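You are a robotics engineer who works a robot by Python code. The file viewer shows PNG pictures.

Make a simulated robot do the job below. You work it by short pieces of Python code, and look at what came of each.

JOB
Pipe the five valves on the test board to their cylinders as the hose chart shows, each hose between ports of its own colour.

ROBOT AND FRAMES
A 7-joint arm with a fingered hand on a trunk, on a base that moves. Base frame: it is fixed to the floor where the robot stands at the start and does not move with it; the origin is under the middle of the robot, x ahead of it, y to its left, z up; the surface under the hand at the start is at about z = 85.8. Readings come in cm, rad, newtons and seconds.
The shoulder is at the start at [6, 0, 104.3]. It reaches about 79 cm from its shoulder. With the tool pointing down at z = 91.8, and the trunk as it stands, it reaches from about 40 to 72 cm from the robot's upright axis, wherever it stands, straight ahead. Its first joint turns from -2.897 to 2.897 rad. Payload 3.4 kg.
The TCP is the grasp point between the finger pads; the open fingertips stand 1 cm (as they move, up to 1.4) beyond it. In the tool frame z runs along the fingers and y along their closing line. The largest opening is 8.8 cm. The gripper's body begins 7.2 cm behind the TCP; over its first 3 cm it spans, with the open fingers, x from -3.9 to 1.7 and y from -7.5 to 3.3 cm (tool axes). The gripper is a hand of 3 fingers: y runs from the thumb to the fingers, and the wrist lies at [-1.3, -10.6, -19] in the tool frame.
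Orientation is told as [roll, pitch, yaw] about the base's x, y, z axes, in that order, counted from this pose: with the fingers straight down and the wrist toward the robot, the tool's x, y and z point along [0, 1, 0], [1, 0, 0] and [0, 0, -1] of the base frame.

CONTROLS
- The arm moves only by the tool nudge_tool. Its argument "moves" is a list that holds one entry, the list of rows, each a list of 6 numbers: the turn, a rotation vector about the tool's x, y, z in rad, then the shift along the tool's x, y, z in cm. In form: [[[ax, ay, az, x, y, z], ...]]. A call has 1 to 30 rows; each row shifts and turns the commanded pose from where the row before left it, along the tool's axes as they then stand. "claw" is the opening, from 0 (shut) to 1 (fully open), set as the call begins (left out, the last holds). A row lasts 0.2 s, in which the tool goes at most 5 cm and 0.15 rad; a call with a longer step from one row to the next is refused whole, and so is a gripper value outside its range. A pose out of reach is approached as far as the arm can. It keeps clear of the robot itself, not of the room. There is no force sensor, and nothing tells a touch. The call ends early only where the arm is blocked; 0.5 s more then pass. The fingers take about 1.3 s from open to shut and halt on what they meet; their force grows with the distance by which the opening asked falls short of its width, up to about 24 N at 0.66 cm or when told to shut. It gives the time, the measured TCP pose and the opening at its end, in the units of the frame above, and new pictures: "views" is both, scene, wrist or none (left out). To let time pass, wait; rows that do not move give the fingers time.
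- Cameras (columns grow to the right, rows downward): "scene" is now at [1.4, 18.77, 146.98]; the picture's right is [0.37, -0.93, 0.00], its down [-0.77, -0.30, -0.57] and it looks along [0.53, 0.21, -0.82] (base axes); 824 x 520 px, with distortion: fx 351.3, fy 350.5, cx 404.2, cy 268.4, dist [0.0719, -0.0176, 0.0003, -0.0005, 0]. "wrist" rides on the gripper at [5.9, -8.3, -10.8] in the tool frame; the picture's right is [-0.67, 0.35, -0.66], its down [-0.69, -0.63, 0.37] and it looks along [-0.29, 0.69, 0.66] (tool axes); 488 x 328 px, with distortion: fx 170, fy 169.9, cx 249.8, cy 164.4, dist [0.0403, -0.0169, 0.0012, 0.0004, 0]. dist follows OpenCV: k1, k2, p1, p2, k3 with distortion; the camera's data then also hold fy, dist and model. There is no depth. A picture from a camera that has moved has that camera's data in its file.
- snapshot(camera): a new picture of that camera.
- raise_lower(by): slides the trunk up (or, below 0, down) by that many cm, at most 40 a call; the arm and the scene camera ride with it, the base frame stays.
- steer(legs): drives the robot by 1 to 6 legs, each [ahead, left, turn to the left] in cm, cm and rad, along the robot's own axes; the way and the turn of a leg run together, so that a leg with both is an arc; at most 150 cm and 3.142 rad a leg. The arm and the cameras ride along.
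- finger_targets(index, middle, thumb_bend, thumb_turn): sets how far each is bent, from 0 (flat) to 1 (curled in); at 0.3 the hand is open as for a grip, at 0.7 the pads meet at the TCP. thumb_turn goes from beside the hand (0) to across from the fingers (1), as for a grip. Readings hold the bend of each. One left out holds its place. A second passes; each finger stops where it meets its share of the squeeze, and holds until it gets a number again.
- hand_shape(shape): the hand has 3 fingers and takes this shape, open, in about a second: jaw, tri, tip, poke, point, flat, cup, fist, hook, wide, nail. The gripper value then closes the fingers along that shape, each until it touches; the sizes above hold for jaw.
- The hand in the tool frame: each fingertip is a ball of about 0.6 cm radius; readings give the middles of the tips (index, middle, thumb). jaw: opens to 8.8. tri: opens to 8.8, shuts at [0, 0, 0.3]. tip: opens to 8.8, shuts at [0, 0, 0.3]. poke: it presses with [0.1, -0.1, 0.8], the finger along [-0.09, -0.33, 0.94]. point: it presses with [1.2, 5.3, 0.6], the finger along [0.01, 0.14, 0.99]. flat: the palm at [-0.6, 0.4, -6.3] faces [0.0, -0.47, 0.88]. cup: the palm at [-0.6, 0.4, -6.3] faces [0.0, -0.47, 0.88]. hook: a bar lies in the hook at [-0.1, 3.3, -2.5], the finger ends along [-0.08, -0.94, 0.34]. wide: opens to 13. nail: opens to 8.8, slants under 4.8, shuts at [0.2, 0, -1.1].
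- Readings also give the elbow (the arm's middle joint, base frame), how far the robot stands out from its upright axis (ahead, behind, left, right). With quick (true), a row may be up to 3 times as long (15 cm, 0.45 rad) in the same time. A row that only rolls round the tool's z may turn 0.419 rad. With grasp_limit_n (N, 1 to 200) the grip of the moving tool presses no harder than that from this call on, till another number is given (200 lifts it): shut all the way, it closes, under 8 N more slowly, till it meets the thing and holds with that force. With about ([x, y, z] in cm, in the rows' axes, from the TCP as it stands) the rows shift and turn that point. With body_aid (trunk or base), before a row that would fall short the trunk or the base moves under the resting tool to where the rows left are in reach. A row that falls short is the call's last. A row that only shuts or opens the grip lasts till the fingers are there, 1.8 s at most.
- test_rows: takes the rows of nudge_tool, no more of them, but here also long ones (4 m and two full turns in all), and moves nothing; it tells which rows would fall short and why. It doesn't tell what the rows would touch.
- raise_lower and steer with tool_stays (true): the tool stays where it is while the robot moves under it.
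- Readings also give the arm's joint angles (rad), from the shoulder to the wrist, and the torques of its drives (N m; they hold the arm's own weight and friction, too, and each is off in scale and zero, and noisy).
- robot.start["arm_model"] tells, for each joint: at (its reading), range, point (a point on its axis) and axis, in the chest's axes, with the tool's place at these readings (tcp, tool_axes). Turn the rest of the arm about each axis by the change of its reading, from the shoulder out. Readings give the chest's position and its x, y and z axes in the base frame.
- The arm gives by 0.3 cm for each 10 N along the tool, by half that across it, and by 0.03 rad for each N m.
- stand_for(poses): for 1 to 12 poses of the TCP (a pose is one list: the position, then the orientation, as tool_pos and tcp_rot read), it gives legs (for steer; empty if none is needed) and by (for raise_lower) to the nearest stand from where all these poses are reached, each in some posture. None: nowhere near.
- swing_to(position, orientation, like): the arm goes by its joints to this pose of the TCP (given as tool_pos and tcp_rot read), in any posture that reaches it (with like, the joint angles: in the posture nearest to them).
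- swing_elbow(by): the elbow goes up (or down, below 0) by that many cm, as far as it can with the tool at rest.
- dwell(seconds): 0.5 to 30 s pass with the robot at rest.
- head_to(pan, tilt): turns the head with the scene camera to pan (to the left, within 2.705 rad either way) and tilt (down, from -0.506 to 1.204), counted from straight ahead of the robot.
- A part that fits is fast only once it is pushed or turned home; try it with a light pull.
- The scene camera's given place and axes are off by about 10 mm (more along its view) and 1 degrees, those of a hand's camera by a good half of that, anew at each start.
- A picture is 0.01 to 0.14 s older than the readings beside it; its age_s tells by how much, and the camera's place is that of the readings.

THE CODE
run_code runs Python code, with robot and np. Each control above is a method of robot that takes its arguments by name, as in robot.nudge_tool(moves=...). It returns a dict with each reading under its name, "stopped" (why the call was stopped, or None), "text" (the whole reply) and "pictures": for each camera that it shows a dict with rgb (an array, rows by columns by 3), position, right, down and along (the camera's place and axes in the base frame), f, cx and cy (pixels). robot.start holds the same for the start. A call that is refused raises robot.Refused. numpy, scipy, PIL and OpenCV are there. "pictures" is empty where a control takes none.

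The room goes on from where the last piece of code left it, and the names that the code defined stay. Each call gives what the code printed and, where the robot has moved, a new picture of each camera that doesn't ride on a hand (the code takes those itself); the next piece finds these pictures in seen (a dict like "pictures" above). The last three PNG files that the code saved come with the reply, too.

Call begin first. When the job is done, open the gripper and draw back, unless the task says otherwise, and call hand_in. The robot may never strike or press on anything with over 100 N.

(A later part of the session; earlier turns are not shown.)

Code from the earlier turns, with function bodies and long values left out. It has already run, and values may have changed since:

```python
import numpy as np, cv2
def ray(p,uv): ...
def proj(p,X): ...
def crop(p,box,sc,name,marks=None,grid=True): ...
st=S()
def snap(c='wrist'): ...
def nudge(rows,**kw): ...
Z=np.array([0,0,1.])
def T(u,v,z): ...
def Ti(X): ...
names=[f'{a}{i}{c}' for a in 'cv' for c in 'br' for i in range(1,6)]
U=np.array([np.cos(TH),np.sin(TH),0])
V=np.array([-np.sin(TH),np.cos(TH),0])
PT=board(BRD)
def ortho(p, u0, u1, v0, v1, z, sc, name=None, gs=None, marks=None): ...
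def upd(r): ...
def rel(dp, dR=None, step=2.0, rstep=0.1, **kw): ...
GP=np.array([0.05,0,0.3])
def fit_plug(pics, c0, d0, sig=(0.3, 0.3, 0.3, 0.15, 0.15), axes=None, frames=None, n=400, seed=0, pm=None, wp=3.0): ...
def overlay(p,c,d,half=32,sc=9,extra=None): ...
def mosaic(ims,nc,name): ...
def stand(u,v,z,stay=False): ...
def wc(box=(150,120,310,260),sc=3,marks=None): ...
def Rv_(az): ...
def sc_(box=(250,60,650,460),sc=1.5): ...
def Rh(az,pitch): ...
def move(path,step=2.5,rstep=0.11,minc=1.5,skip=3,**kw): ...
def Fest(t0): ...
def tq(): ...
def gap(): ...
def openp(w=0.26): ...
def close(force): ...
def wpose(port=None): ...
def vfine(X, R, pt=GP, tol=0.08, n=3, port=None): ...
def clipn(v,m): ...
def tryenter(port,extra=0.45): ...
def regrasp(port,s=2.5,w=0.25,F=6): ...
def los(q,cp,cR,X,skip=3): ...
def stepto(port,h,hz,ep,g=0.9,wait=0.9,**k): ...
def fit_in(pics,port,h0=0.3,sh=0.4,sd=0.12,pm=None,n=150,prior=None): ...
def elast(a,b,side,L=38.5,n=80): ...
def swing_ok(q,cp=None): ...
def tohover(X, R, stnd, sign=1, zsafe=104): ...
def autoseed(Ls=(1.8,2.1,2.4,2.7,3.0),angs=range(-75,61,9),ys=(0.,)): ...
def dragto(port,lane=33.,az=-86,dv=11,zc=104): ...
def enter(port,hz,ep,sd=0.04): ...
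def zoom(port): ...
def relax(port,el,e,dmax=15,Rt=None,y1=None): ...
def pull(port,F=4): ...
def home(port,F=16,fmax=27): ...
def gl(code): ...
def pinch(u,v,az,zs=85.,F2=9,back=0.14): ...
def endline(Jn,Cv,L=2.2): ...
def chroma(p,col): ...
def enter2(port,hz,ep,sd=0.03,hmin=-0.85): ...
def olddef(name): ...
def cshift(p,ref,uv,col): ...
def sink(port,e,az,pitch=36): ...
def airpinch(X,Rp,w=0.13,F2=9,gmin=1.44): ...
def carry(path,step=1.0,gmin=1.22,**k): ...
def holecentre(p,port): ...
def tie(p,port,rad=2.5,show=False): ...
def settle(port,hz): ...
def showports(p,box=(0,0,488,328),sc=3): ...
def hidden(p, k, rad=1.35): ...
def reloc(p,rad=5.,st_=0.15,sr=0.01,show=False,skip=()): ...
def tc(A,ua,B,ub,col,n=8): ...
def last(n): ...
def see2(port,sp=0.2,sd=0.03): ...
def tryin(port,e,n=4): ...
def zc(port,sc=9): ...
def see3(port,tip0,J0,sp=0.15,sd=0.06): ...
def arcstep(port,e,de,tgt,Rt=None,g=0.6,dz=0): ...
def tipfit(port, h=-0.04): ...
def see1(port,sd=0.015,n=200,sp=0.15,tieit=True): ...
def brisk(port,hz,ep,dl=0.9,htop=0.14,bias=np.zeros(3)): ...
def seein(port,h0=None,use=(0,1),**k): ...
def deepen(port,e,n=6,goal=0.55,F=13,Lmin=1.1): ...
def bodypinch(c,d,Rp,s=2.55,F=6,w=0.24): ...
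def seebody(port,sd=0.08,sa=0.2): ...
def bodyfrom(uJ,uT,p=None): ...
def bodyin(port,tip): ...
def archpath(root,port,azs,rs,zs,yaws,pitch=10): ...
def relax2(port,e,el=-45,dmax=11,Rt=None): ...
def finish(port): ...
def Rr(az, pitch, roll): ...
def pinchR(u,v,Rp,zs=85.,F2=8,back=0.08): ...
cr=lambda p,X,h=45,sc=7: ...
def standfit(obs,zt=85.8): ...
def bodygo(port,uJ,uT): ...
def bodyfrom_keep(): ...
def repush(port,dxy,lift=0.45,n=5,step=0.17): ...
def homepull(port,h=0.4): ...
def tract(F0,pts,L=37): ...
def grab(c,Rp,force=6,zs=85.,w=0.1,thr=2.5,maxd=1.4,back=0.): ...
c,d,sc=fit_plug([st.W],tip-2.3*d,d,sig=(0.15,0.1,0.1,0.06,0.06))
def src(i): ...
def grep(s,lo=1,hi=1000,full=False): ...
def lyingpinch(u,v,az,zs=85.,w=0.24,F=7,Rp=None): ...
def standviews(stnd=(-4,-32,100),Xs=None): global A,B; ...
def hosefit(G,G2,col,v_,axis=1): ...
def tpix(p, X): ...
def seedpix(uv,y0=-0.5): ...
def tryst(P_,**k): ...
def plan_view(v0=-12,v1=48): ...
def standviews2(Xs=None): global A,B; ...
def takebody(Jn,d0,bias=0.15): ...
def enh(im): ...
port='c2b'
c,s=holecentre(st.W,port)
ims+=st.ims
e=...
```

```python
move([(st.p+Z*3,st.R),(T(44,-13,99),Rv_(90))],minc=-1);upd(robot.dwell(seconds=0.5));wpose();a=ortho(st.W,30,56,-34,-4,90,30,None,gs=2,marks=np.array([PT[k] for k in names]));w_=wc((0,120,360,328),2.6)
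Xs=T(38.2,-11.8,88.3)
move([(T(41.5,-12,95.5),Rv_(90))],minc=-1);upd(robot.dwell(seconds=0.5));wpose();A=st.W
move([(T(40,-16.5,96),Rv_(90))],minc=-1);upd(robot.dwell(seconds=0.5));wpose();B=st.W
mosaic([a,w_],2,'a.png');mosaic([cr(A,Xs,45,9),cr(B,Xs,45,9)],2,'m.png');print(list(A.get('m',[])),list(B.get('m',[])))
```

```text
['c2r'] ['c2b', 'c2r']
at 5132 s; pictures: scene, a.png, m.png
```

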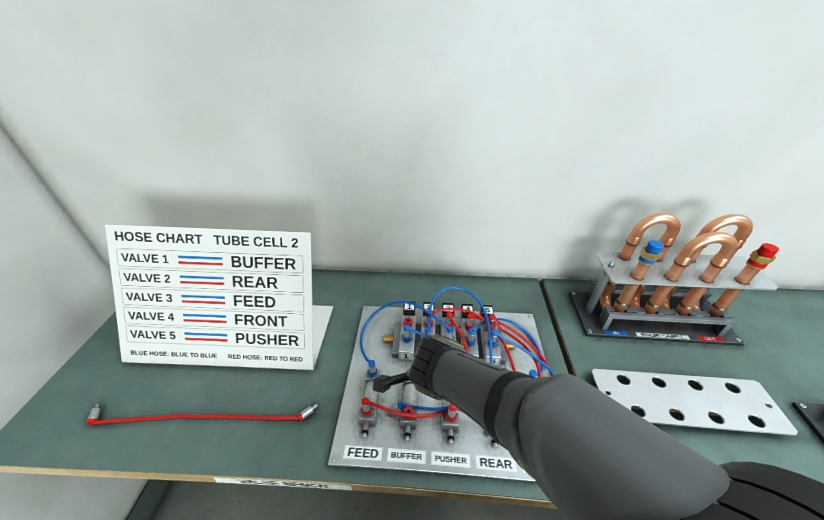

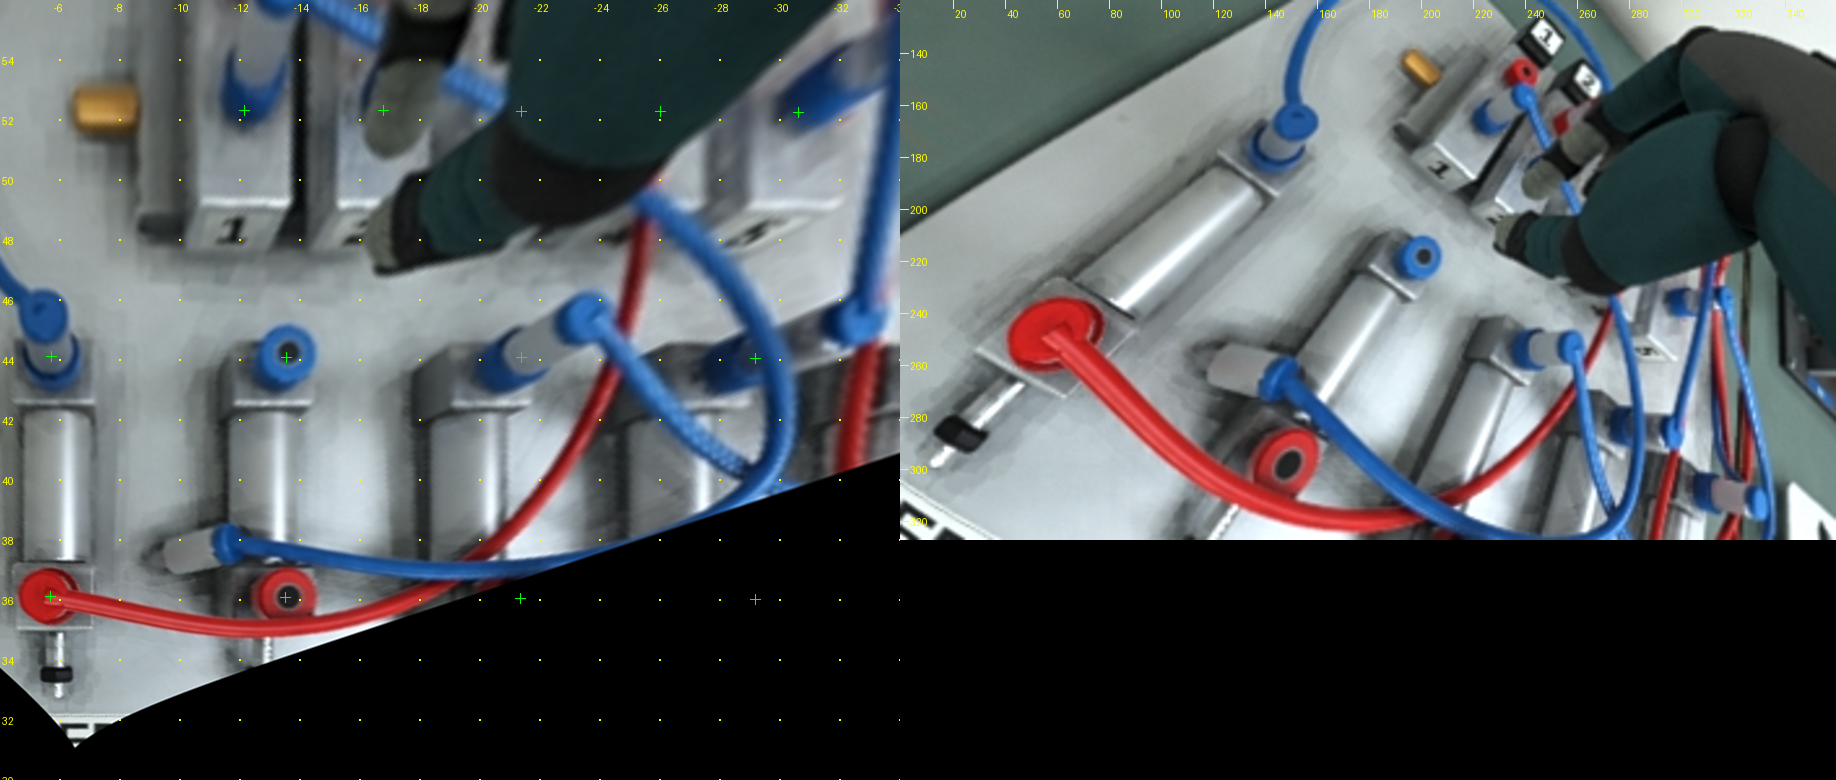

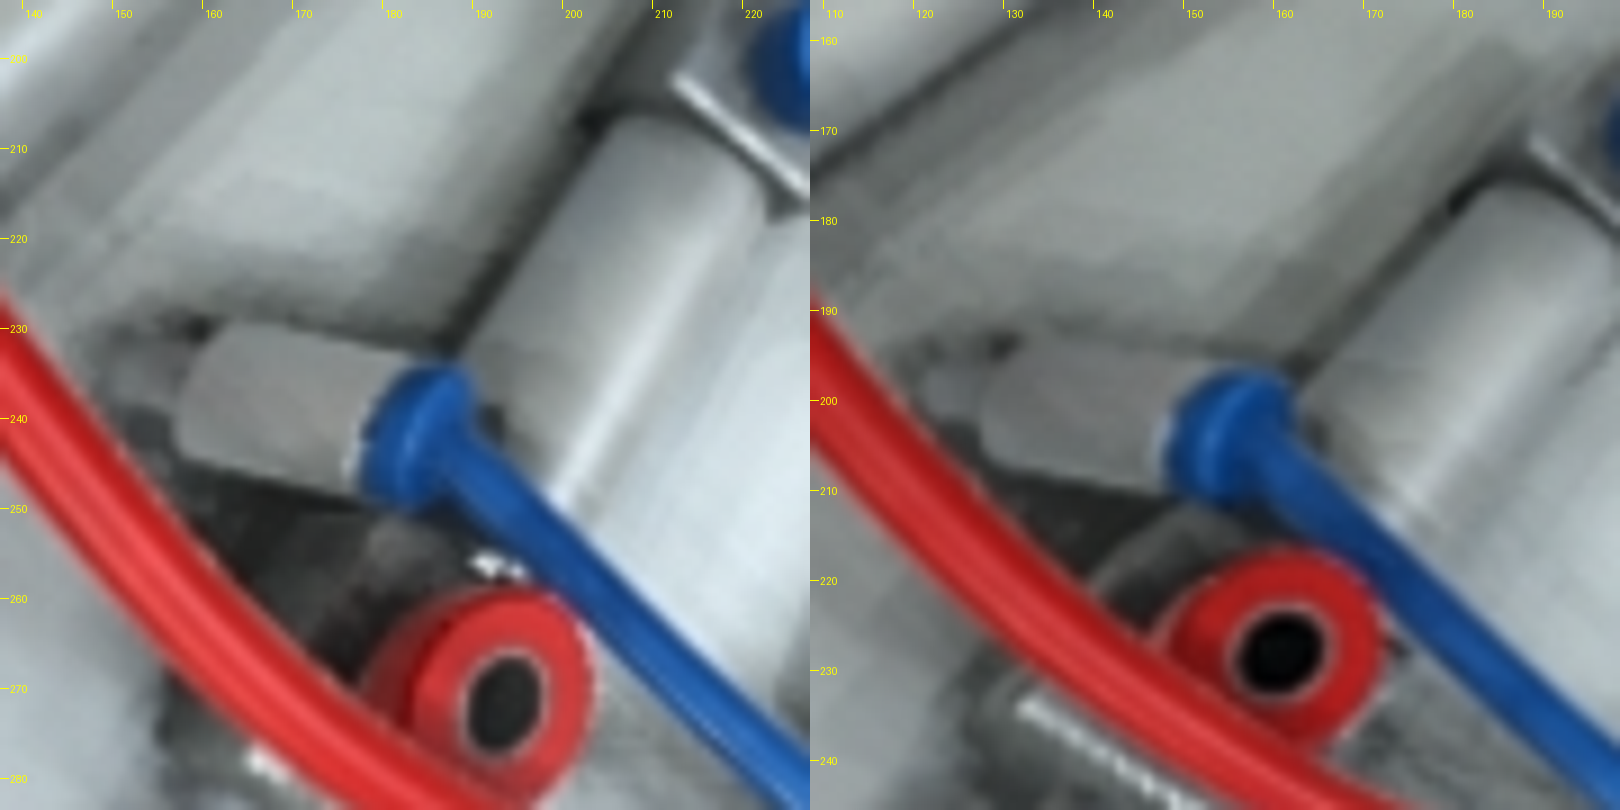

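```python
Jn,d0=standfit([(A,(186.0,242.0),(161.5,237.2)),(B,(157.0,204.3),(133.0,199.8))])
move([(T(41,-20,97),Rv_(90))],minc=-1);upd(robot.dwell(seconds=0.5));wpose();A=st.W
move([(T(47,-20,99),Rv_(90))],minc=-1);upd(robot.dwell(seconds=0.5));wpose();B=st.W
mosaic([ortho(A,32,46,-26,-8,90,45),ortho(B,32,46,-26,-8,90,45)],2,'m.png');print(list(A.get('m',[])),list(B.get('m',[])),Ti(A['position']),Ti(B['position']))
```

```text
J [ 38.07 -12.09  88.49] d [-0.14  0.7  -0.7 ] res [-0.1  0.3 -0.1 -0.4  0.2 -0.3 -0.1  0.3 -0. ]
['c2b', 'c2r'] ['c2b', 'c2r'] [ 32.75  -14.375 108.157] [ 38.921 -14.449 109.933]
at 5136 s; pictures: scene, m.png
```

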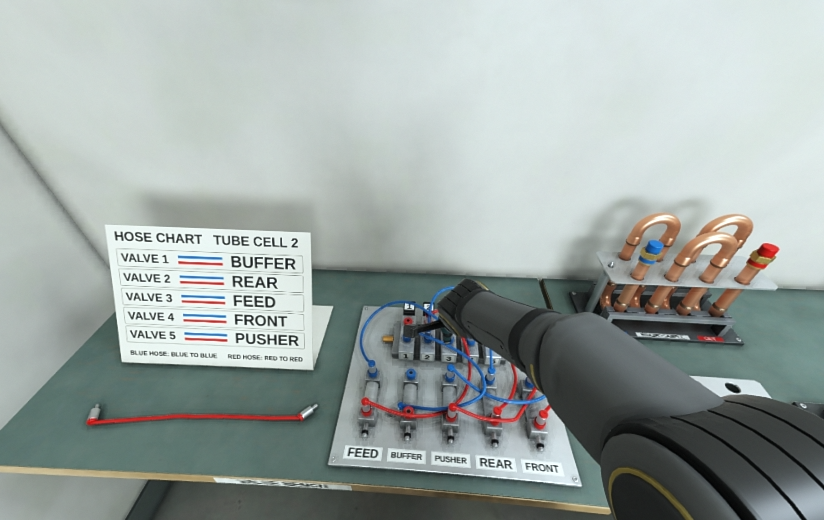

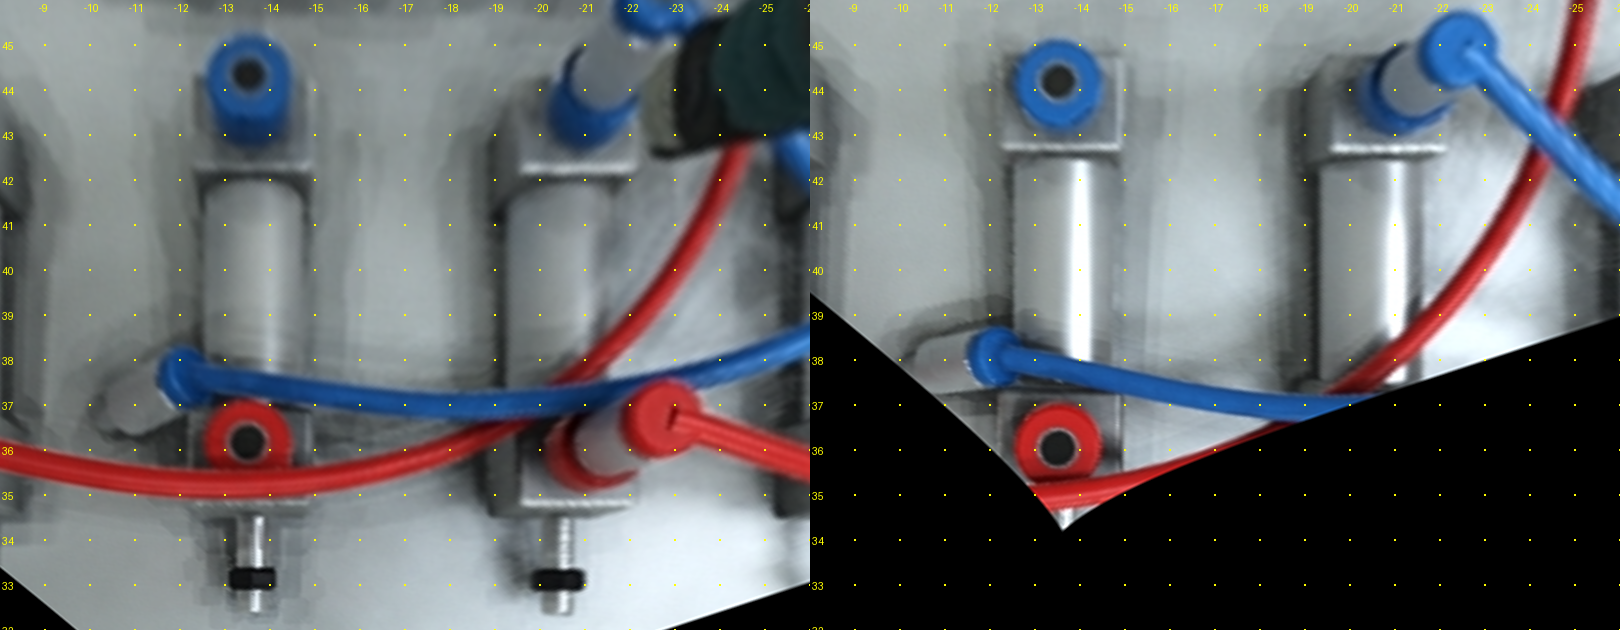

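```python
ims[:]=[];st.held=False;st.Lp=None;X=T(37.38,-16.15,89.28);Rp=Rr(82,4,-10)
o=tryst([(st.p,st.R),(X+Z*5,Rp),(X,Rp),(T(40.5,-13.5,90),Rv_(85))],us=(-8,-4,1),vs=(-38,-31),zs=(99,107),show=4)
stand(-5,-36,100,stay=True)
openp(0.105);move([(X+Z*5-Rp@GP,Rp),(X+Z*3-Rp@GP,Rp)],minc=-3,step=1.2);vfine(X+Z*1.3+U*0.15,Rp,n=2,tol=0.12);ims.append(wc((180,150,290,250),5));t0=tq();e=vfine(X,Rp);print(Ti(e).round(2),list(st.W.get('m',[])),Ti(Fest(t0)).round(1),gap());ims.append(wc((180,150,290,250),5))
mosaic(ims,2,'m.png');ft=np.array(st.r['fingertips']);print(tpix(0,(ft[0]+ft[2])/2))
```

```text
1.99 (-8, -31, 99) 1 0.59 0.52 (2.0, 'cyl', 3) [-0.53  0.2  -0.04  1.97 -0.72  0.52  1.13] 
    1.99 (-4, -38, 99) 1 0.62 0.65 (2.0, 'cyl', 3) [-0.71  0.23  0.01  1.94 -0.8   0.65  1.37] 
    1.99 (-4, -31, 99) 1 0.45 0.54 (2.0, 'cyl', 3) [-0.47  0.09  0.09  2.12 -0.8   0.54  1.26] 
    1.99 (1, -38, 99) 1 0.46 0.7 (2.0, 'cyl', 3) [-0.69  0.11  0.13  2.1  -0.86  0.7   1.51] 
base [ -4.638 -35.484  -0.004]
[ 0.   -0.03  0.02] ['c2b', 'c2r'] [ 0.7  0.7 -1.4] 2.0700000000000003
[240.191 198.634]
at 5147 s; pictures: scene, m.png
```

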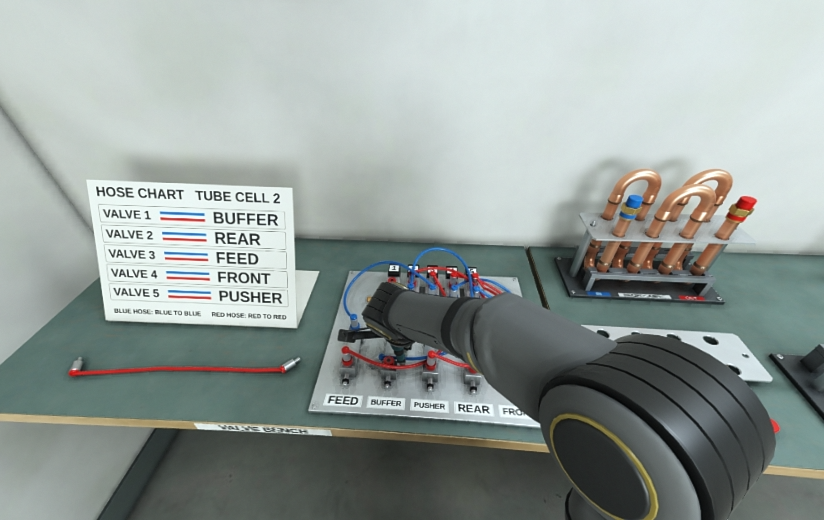

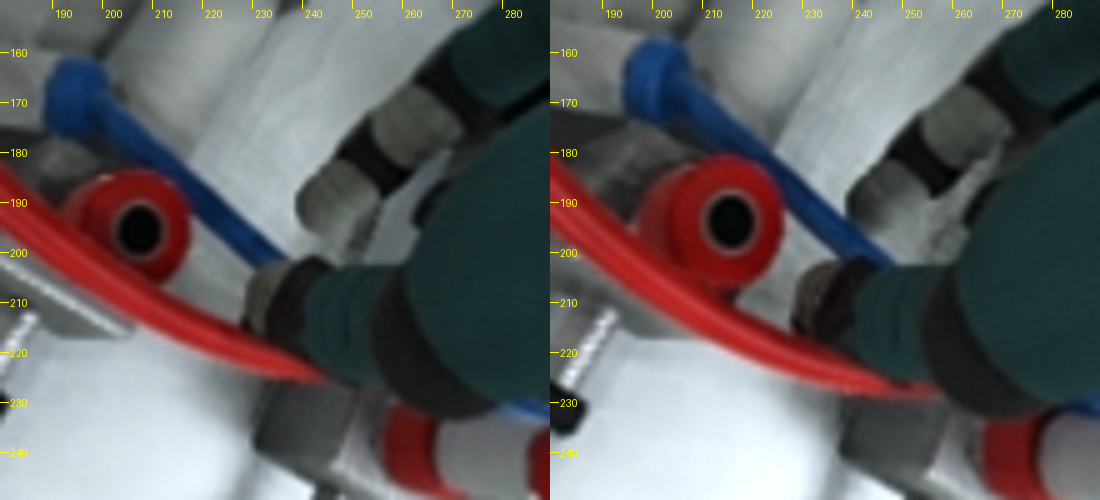

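```python
rel(-Z*0.12,step=0.12);ims[:]=[];g=close(6);print('gap %.2f'%g,st.r['fingertips']);ims.append(wc((170,140,290,250),5))
if g>1.3:
    nudge([[0]*6]*2,claw=0.,grasp_limit_n=7);rel(Z*1.2+U*0.8,step=0.4);print(gap());ims.append(wc((170,140,290,250),5))
    ok=carry([(T(39.5,-15.3,92),Rv_(82)),(T(40.6,-13.6,91.8),Rv_(82))],step=0.6,minc=-3,gmin=1.25);upd(robot.dwell(seconds=1));wpose();ims.append(crop(st.W,(150,130,290,250),5,None));print(Ti(st.tp+st.tR@GP),st.r['fingertips'])
mosaic(ims,3,'m.png')
```

```text
gap 1.29 [[0.39, 0.66, 0.48], [-0.65, -0.33, -4.61], [0.18, -0.63, 0.41]]
at 5149 s; pictures: scene, m.png
```

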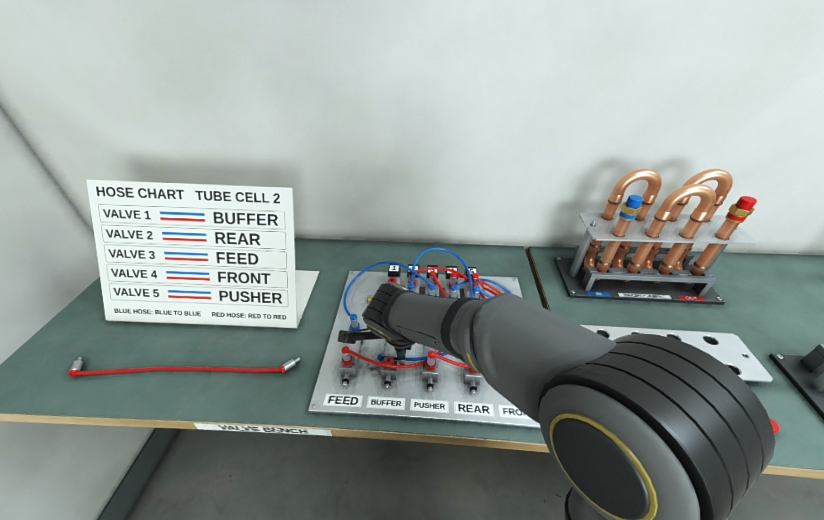

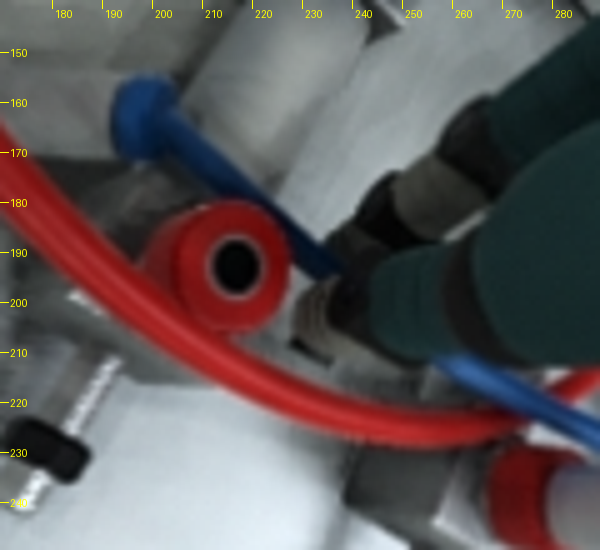

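```python
ims[:]=[];rel(Z*1.2+U*0.8,step=0.4);print(gap(),st.r['fingertips']);ims.append(wc((170,140,290,250),5))
if gap()>1.1:
    ok=carry([(T(39.5,-15.3,92),Rv_(82)),(T(40.6,-13.6,91.8),Rv_(82))],step=0.6,minc=-3,gmin=1.1);upd(robot.dwell(seconds=1));wpose();ims.append(crop(st.W,(150,130,290,250),5,None));print(Ti(st.tp+st.tR@GP),st.r['fingertips'])
mosaic(ims,3,'m.png')
```

```text
1.29 [[0.39, 0.66, 0.48], [-0.7, -0.3, -4.91], [0.18, -0.63, 0.41]]
1.29 1.29 
[ 40.638 -13.569  91.336] [[0.39, 0.66, 0.48], [-0.7, -0.3, -4.91], [0.18, -0.63, 0.41]]
at 5155 s; pictures: scene, m.png
```

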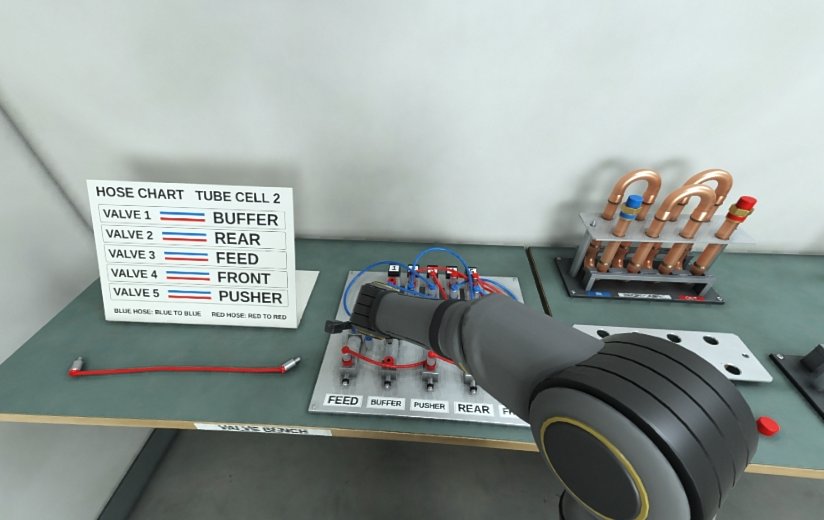

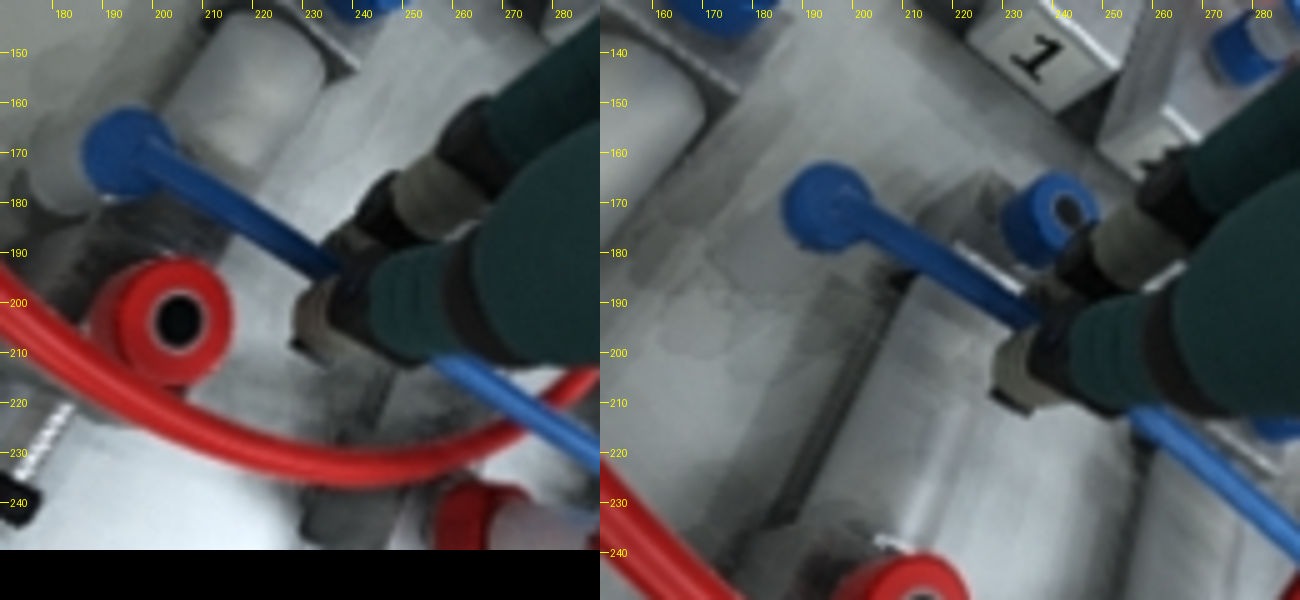

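```python
ft=np.array(st.r['fingertips']);Pc=(ft[0]+ft[2])/2
def fitdang(uv,L,sp=0.25):
    wpose();o_,r_=ray(st.W,np.array(uv,float));P=st.tp+st.tR@Pc;ss=np.linspace(10,17,701);ds=np.linalg.norm(o_+ss[:,None]*r_-P,axis=1);i0=np.argmin(ds)
    print('min dist',ds[i0].round(2),'at',ss[i0]);top=o_+ss[i0]*r_
    best=None
    for s_ in np.arange(ss[i0]-1.5,ss[i0]+2.1,0.5):
        top=o_+s_*r_;c,d,sc=fit_plug([st.W],top-Z*1.57,-Z,(sp,sp,sp,0.03,0.03),n=120,wp=1.);top=c-1.57*d
        print('%.1f'%s_,Ti(top).round(2),(st.tR.T@(top-st.tp)).round(2),'L %.2f'%np.linalg.norm(top-P),'%.2f'%sc)
        if best is None or sc>best[2]: best=(c,d,sc)
    return best
c,d,sc=fitdang((196.5,170.7),4.1);overlay(st.W,c,d,32,10,[]).save('m.png');print(Ti(c-1.57*d),Ti(d))
```

```text
min dist 4.1 at 14.629999999999999
13.1 [40.38 -9.11 91.62] [ 4.42 -0.89  0.05] L 4.25 3.80
13.6 [40.55 -9.16 91.34] [ 4.4  -0.72  0.32] L 4.18 3.85
14.1 [40.71 -9.19 91.09] [ 4.39 -0.55  0.58] L 4.14 3.86
14.6 [41.03 -9.31 90.56] [ 4.31 -0.23  1.11] L 4.09 3.85
15.1 [41.1  -9.33 90.43] [ 4.31 -0.16  1.23] L 4.10 3.79
15.6 [41.22 -9.36 90.22] [ 4.29 -0.03  1.45] L 4.13 3.73
16.1 [41.39 -9.4  89.94] [4.28 0.14 1.72] L 4.19 3.64
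16.6 [41.55 -9.44 89.65] [4.26 0.3  2.01] L 4.28 3.53
Traceback (most recent call last):
  File "code613", line 11, in <module>
    c,d,sc=fitdang((196.5,170.7),4.1);overlay(st.W,c,d,32,10,[]).save('m.png');print(Ti(c-1.57*d),Ti(d))
                                      ~~~~~~~^^^^^^^^^^^^^^^^^^^
  File "code42", line 73, in overlay
    for a,b in np.atleast_2d(proj(p,extra)):
                             ~~~~^^^^^^^^^
  File "code2", line 18, in proj
    X=np.atleast_2d(np.array(X,float)); c=(X-p['position'])@camR(p)
                                           ~^~~~~~~~~~~~~~
ValueError: operands could not be broadcast together with shapes (1,0) (3,)
at 5155 s; pictures: none, as the robot has not moved
```

```python
ims[:]=[];Rq=Rv_(82)
e=vfine(T(40.45,-13.7,90.1),Rq);upd(robot.dwell(seconds=0.6));ims.append(enh(wc((150,130,290,250),4.5)))
t0=tq();e=vfine(T(40.6,-13.55,89.15),Rq,tol=0.12,n=2);print(e,gap(),Ti(Fest(t0)));ims.append(enh(wc((150,130,290,250),4.5)))
Xp=proj(snap('scene'),T(40.7,-10,88.5)).round();ims.append(sc_((int(Xp[0])-35,int(Xp[1])-30,int(Xp[0])+35,int(Xp[1])+30),9))
mosaic(ims,3,'m.png')
```

```text
[-0.015 -0.023 -0.083] 1.29 [-1.466 -1.14   3.74 ]
at 5158 s; pictures: scene, m.png
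```

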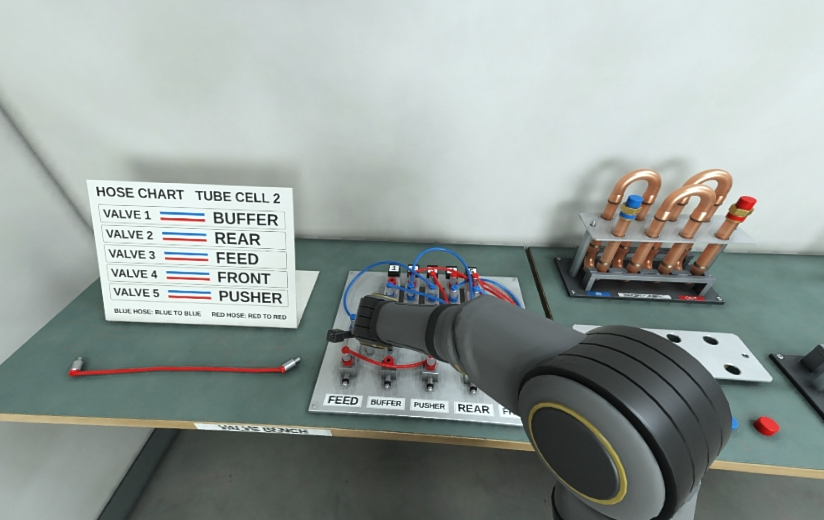

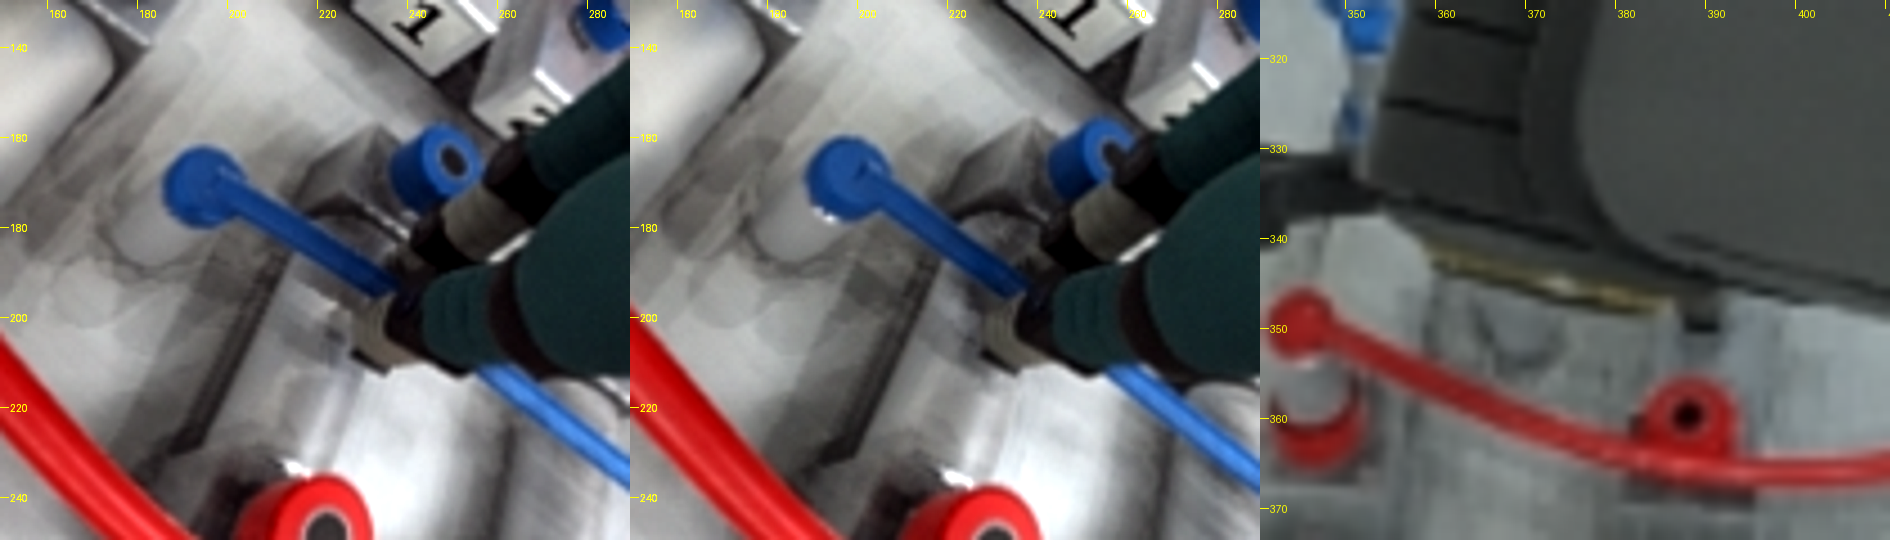

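```python
ims[:]=[];rel(Z*0.1,step=0.1);nudge([[0]*6]*3,claw=0.16,grasp_limit_n=200);upd(robot.dwell(seconds=0.6));ims.append(enh(wc((150,130,290,250),4.5)))
rel(Z*1.5,step=0.4);ims.append(enh(wc((150,130,290,250),4.5)));rel(Z*3,step=0.8);mosaic(ims,2,'a.png');print(st.r['fingertips'])
standviews2(T(41,-9.4,88.3))
```

```text
[[-0.08, 1.28, 0.42], [-0.72, -0.33, -3.88], [-0.01, -1.45, 0.21]]
['c2r'] ['c2b', 'c2r']
at 5166 s; pictures: scene, a.png, m.png
```

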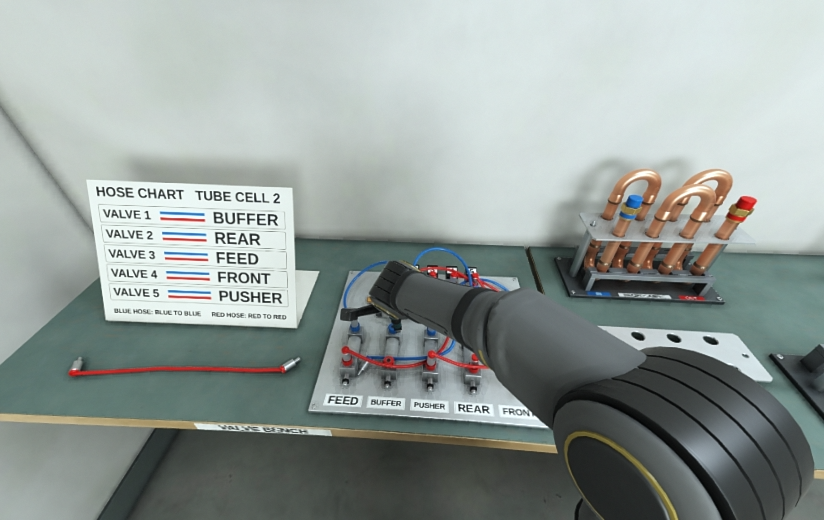

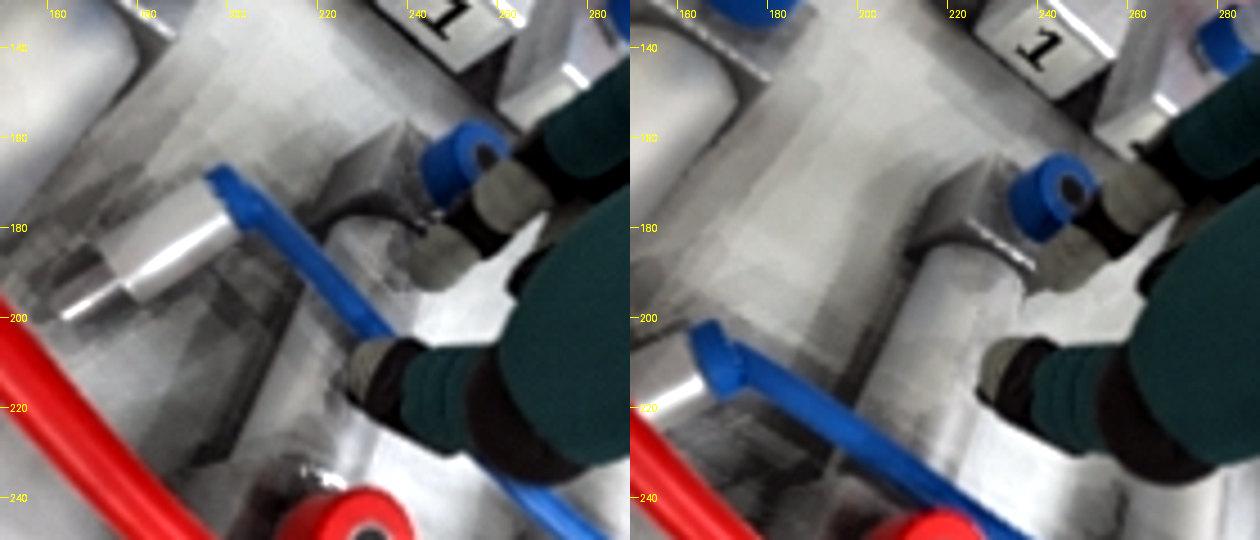

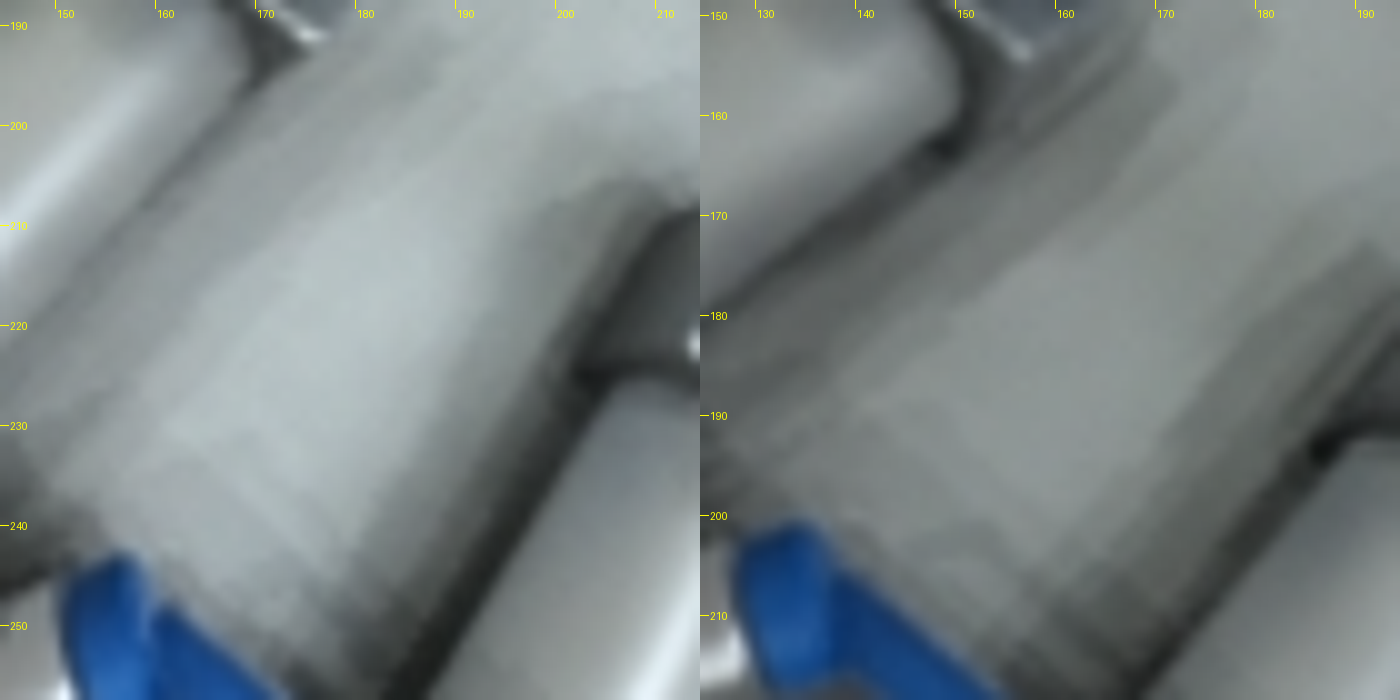

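```python
move([(T(41,-15,97),Rv_(90))],minc=-1);upd(robot.dwell(seconds=0.5));wpose();A=st.W
move([(T(47,-15,99),Rv_(90))],minc=-1);upd(robot.dwell(seconds=0.5));wpose();B=st.W
mosaic([ortho(A,32,46,-22,-4,88.5,45),ortho(B,32,46,-22,-4,88.5,45)],2,'m.png');print(list(A.get('m',[])),list(B.get('m',[])),Ti(A['position']),Ti(B['position']))
```

```text
['c2b', 'c2r'] ['c2b'] [ 32.858  -9.377 108.127] [ 38.852  -9.478 110.147]
at 5170 s; pictures: scene, m.png
```

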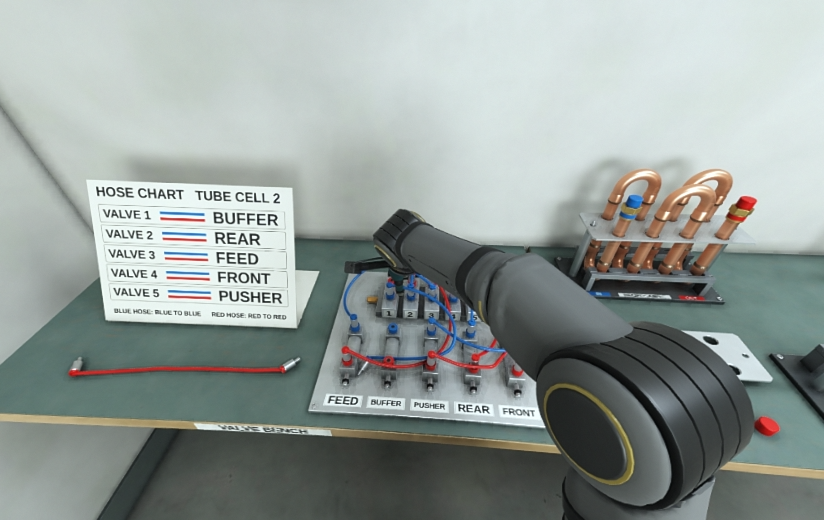

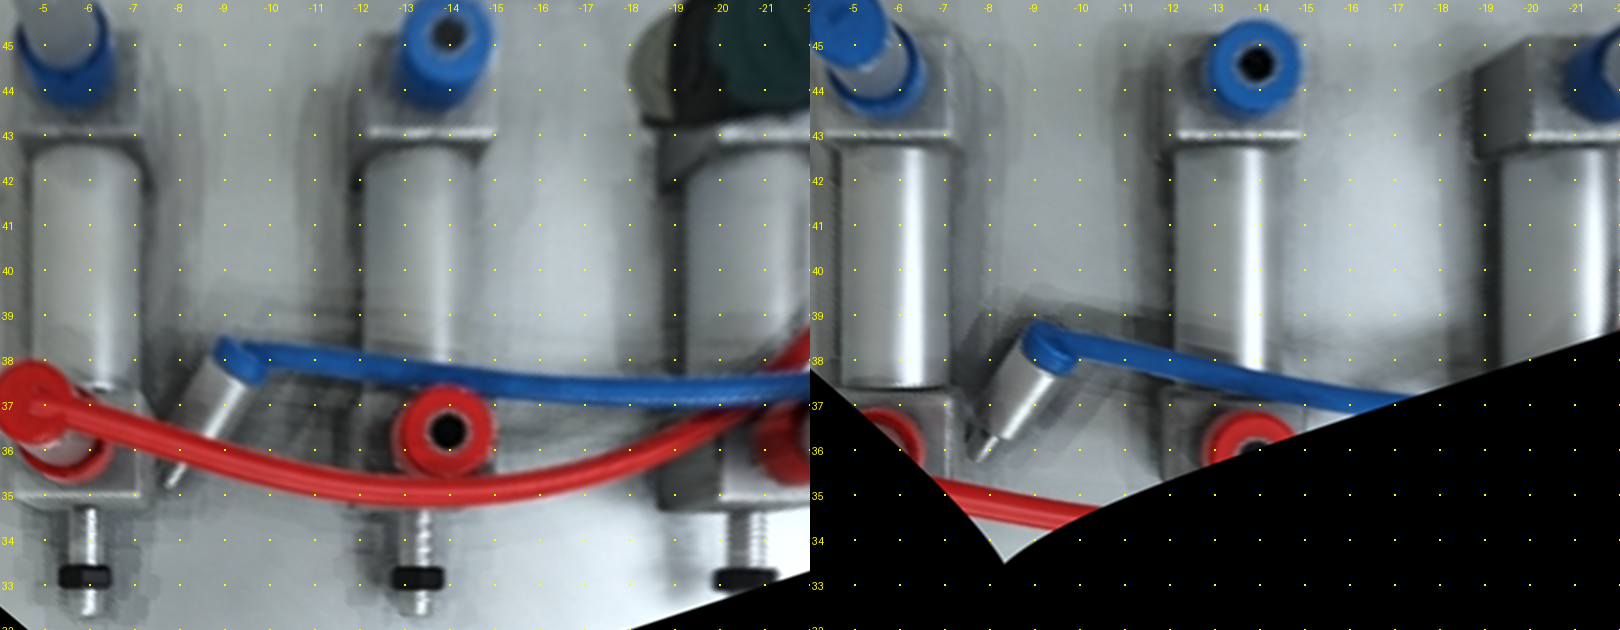

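```python
ims[:]=[];X=T(38.02,-11.25,88.25);Rp=Rr(82,10,-15)
o=tryst([(st.p,st.R),(X+Z*5,Rp),(X,Rp),(T(43,-15.5,97),Rh(62,14)),(T(43,-15.5,92),Rh(62,14))],us=(-8,-5,1),vs=(-38,-35),zs=(100,),show=3)
openp(0.105);move([(X+Z*7+U*0.5-Rp@GP,Rp),(X+Z*3+U*0.5-Rp@GP,Rp)],minc=-3,step=1.2);t0=tq();vfine(X+Z*1.3+U*0.2+V*0.1,Rp,n=2,tol=0.12);ims.append(wc((180,150,290,250),5));print(Ti(Fest(t0)).round(1));e=vfine(X,Rp);print(Ti(e).round(2),list(st.W.get('m',[])),Ti(Fest(t0)).round(1),gap());ims.append(wc((180,150,290,250),5))
mosaic(ims,2,'m.png');ft=np.array(st.r['fingertips']);print(tpix(0,(ft[0]+ft[2])/2),ft.tolist())
```

```text
1.98 (1, -35, 100) 1 0.63 0.71 (2.5, 'cyl', 3) [-0.77  0.3  -0.    1.81 -0.76  1.16  1.54] 
    1.97 (1, -38, 100) 1 0.69 0.76 (2.5, 'cyl', 3) [-0.84  0.38 -0.02  1.71 -0.73  1.21  1.55] 
    1.95 (-5, -38, 100) 1 0.71 0.76 (2.5, 'cyl', 3) [-0.8   0.53 -0.1   1.47 -0.69  1.19  1.41] 
[ 0.7  0.6 -1.8]
[0.05 0.03 0.04] [] [ 0.2  0.  -0.5] 2.2
[239.834 198.667] [[0.05, 1.06, 0.4], [-0.72, -0.33, -3.88], [-0.02, -1.14, 0.29]]
at 5177 s; pictures: scene, m.png
```

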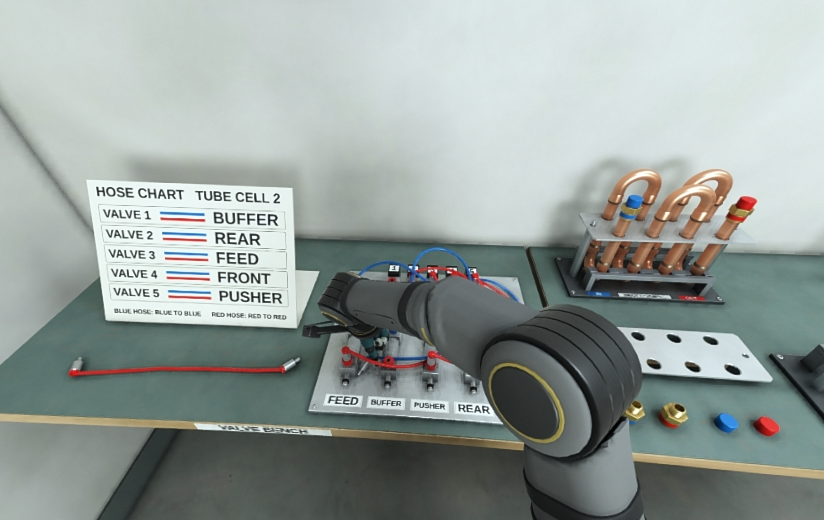

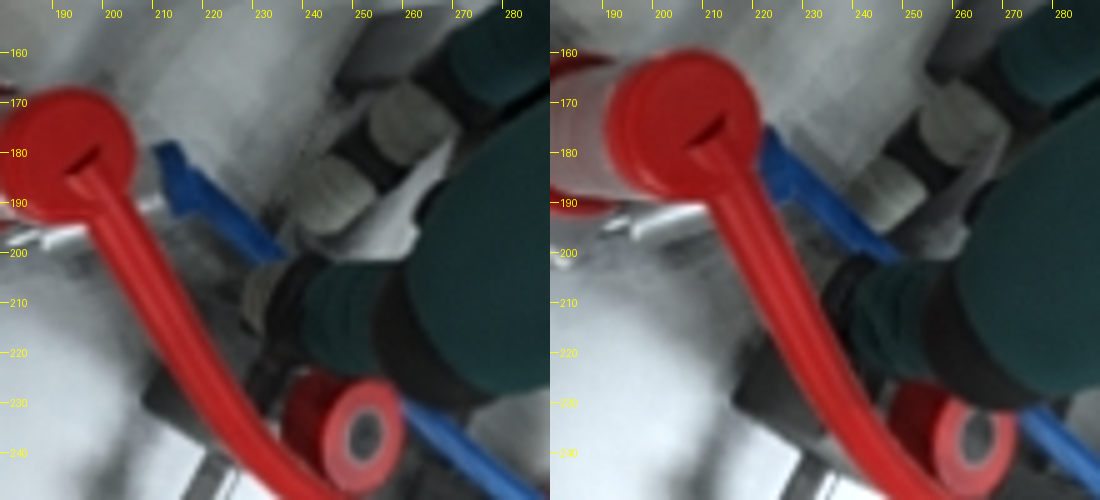

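```python
ims[:]=[];g=close(6);print('gap %.2f'%g,st.r['fingertips']);ims.append(wc((170,140,290,250),5))
if g>1.25:
    rel(Z*1.2+U*0.7,step=0.4);print(gap());rel(Z*2+U*1,step=0.5);nudge([[0]*6]*2,claw=0.,grasp_limit_n=7);print(gap(),st.r['fingertips']);ims.append(wc((170,140,290,250),5))
    ok=carry([(T(40.5,-13,96.5),Rr(76,12,-5))],step=0.7,minc=-3,gmin=1.2);upd(robot.dwell(seconds=0.8));ims.append(wc((170,140,290,250),5));print(st.r['fingertips'])
mosaic(ims,3,'m.png')
```

```text
gap 1.51 [[0.06, 0.74, 0.39], [-0.66, -0.32, -4.71], [-0.05, -0.77, 0.37]]
1.51
1.4 [[0.38, 0.53, 0.38], [-0.7, -0.18, -4.86], [0.24, -0.87, 0.39]]
1.40 
[[0.38, 0.53, 0.38], [-0.7, -0.18, -4.86], [0.24, -0.87, 0.39]]
at 5186 s; pictures: scene, m.png
```

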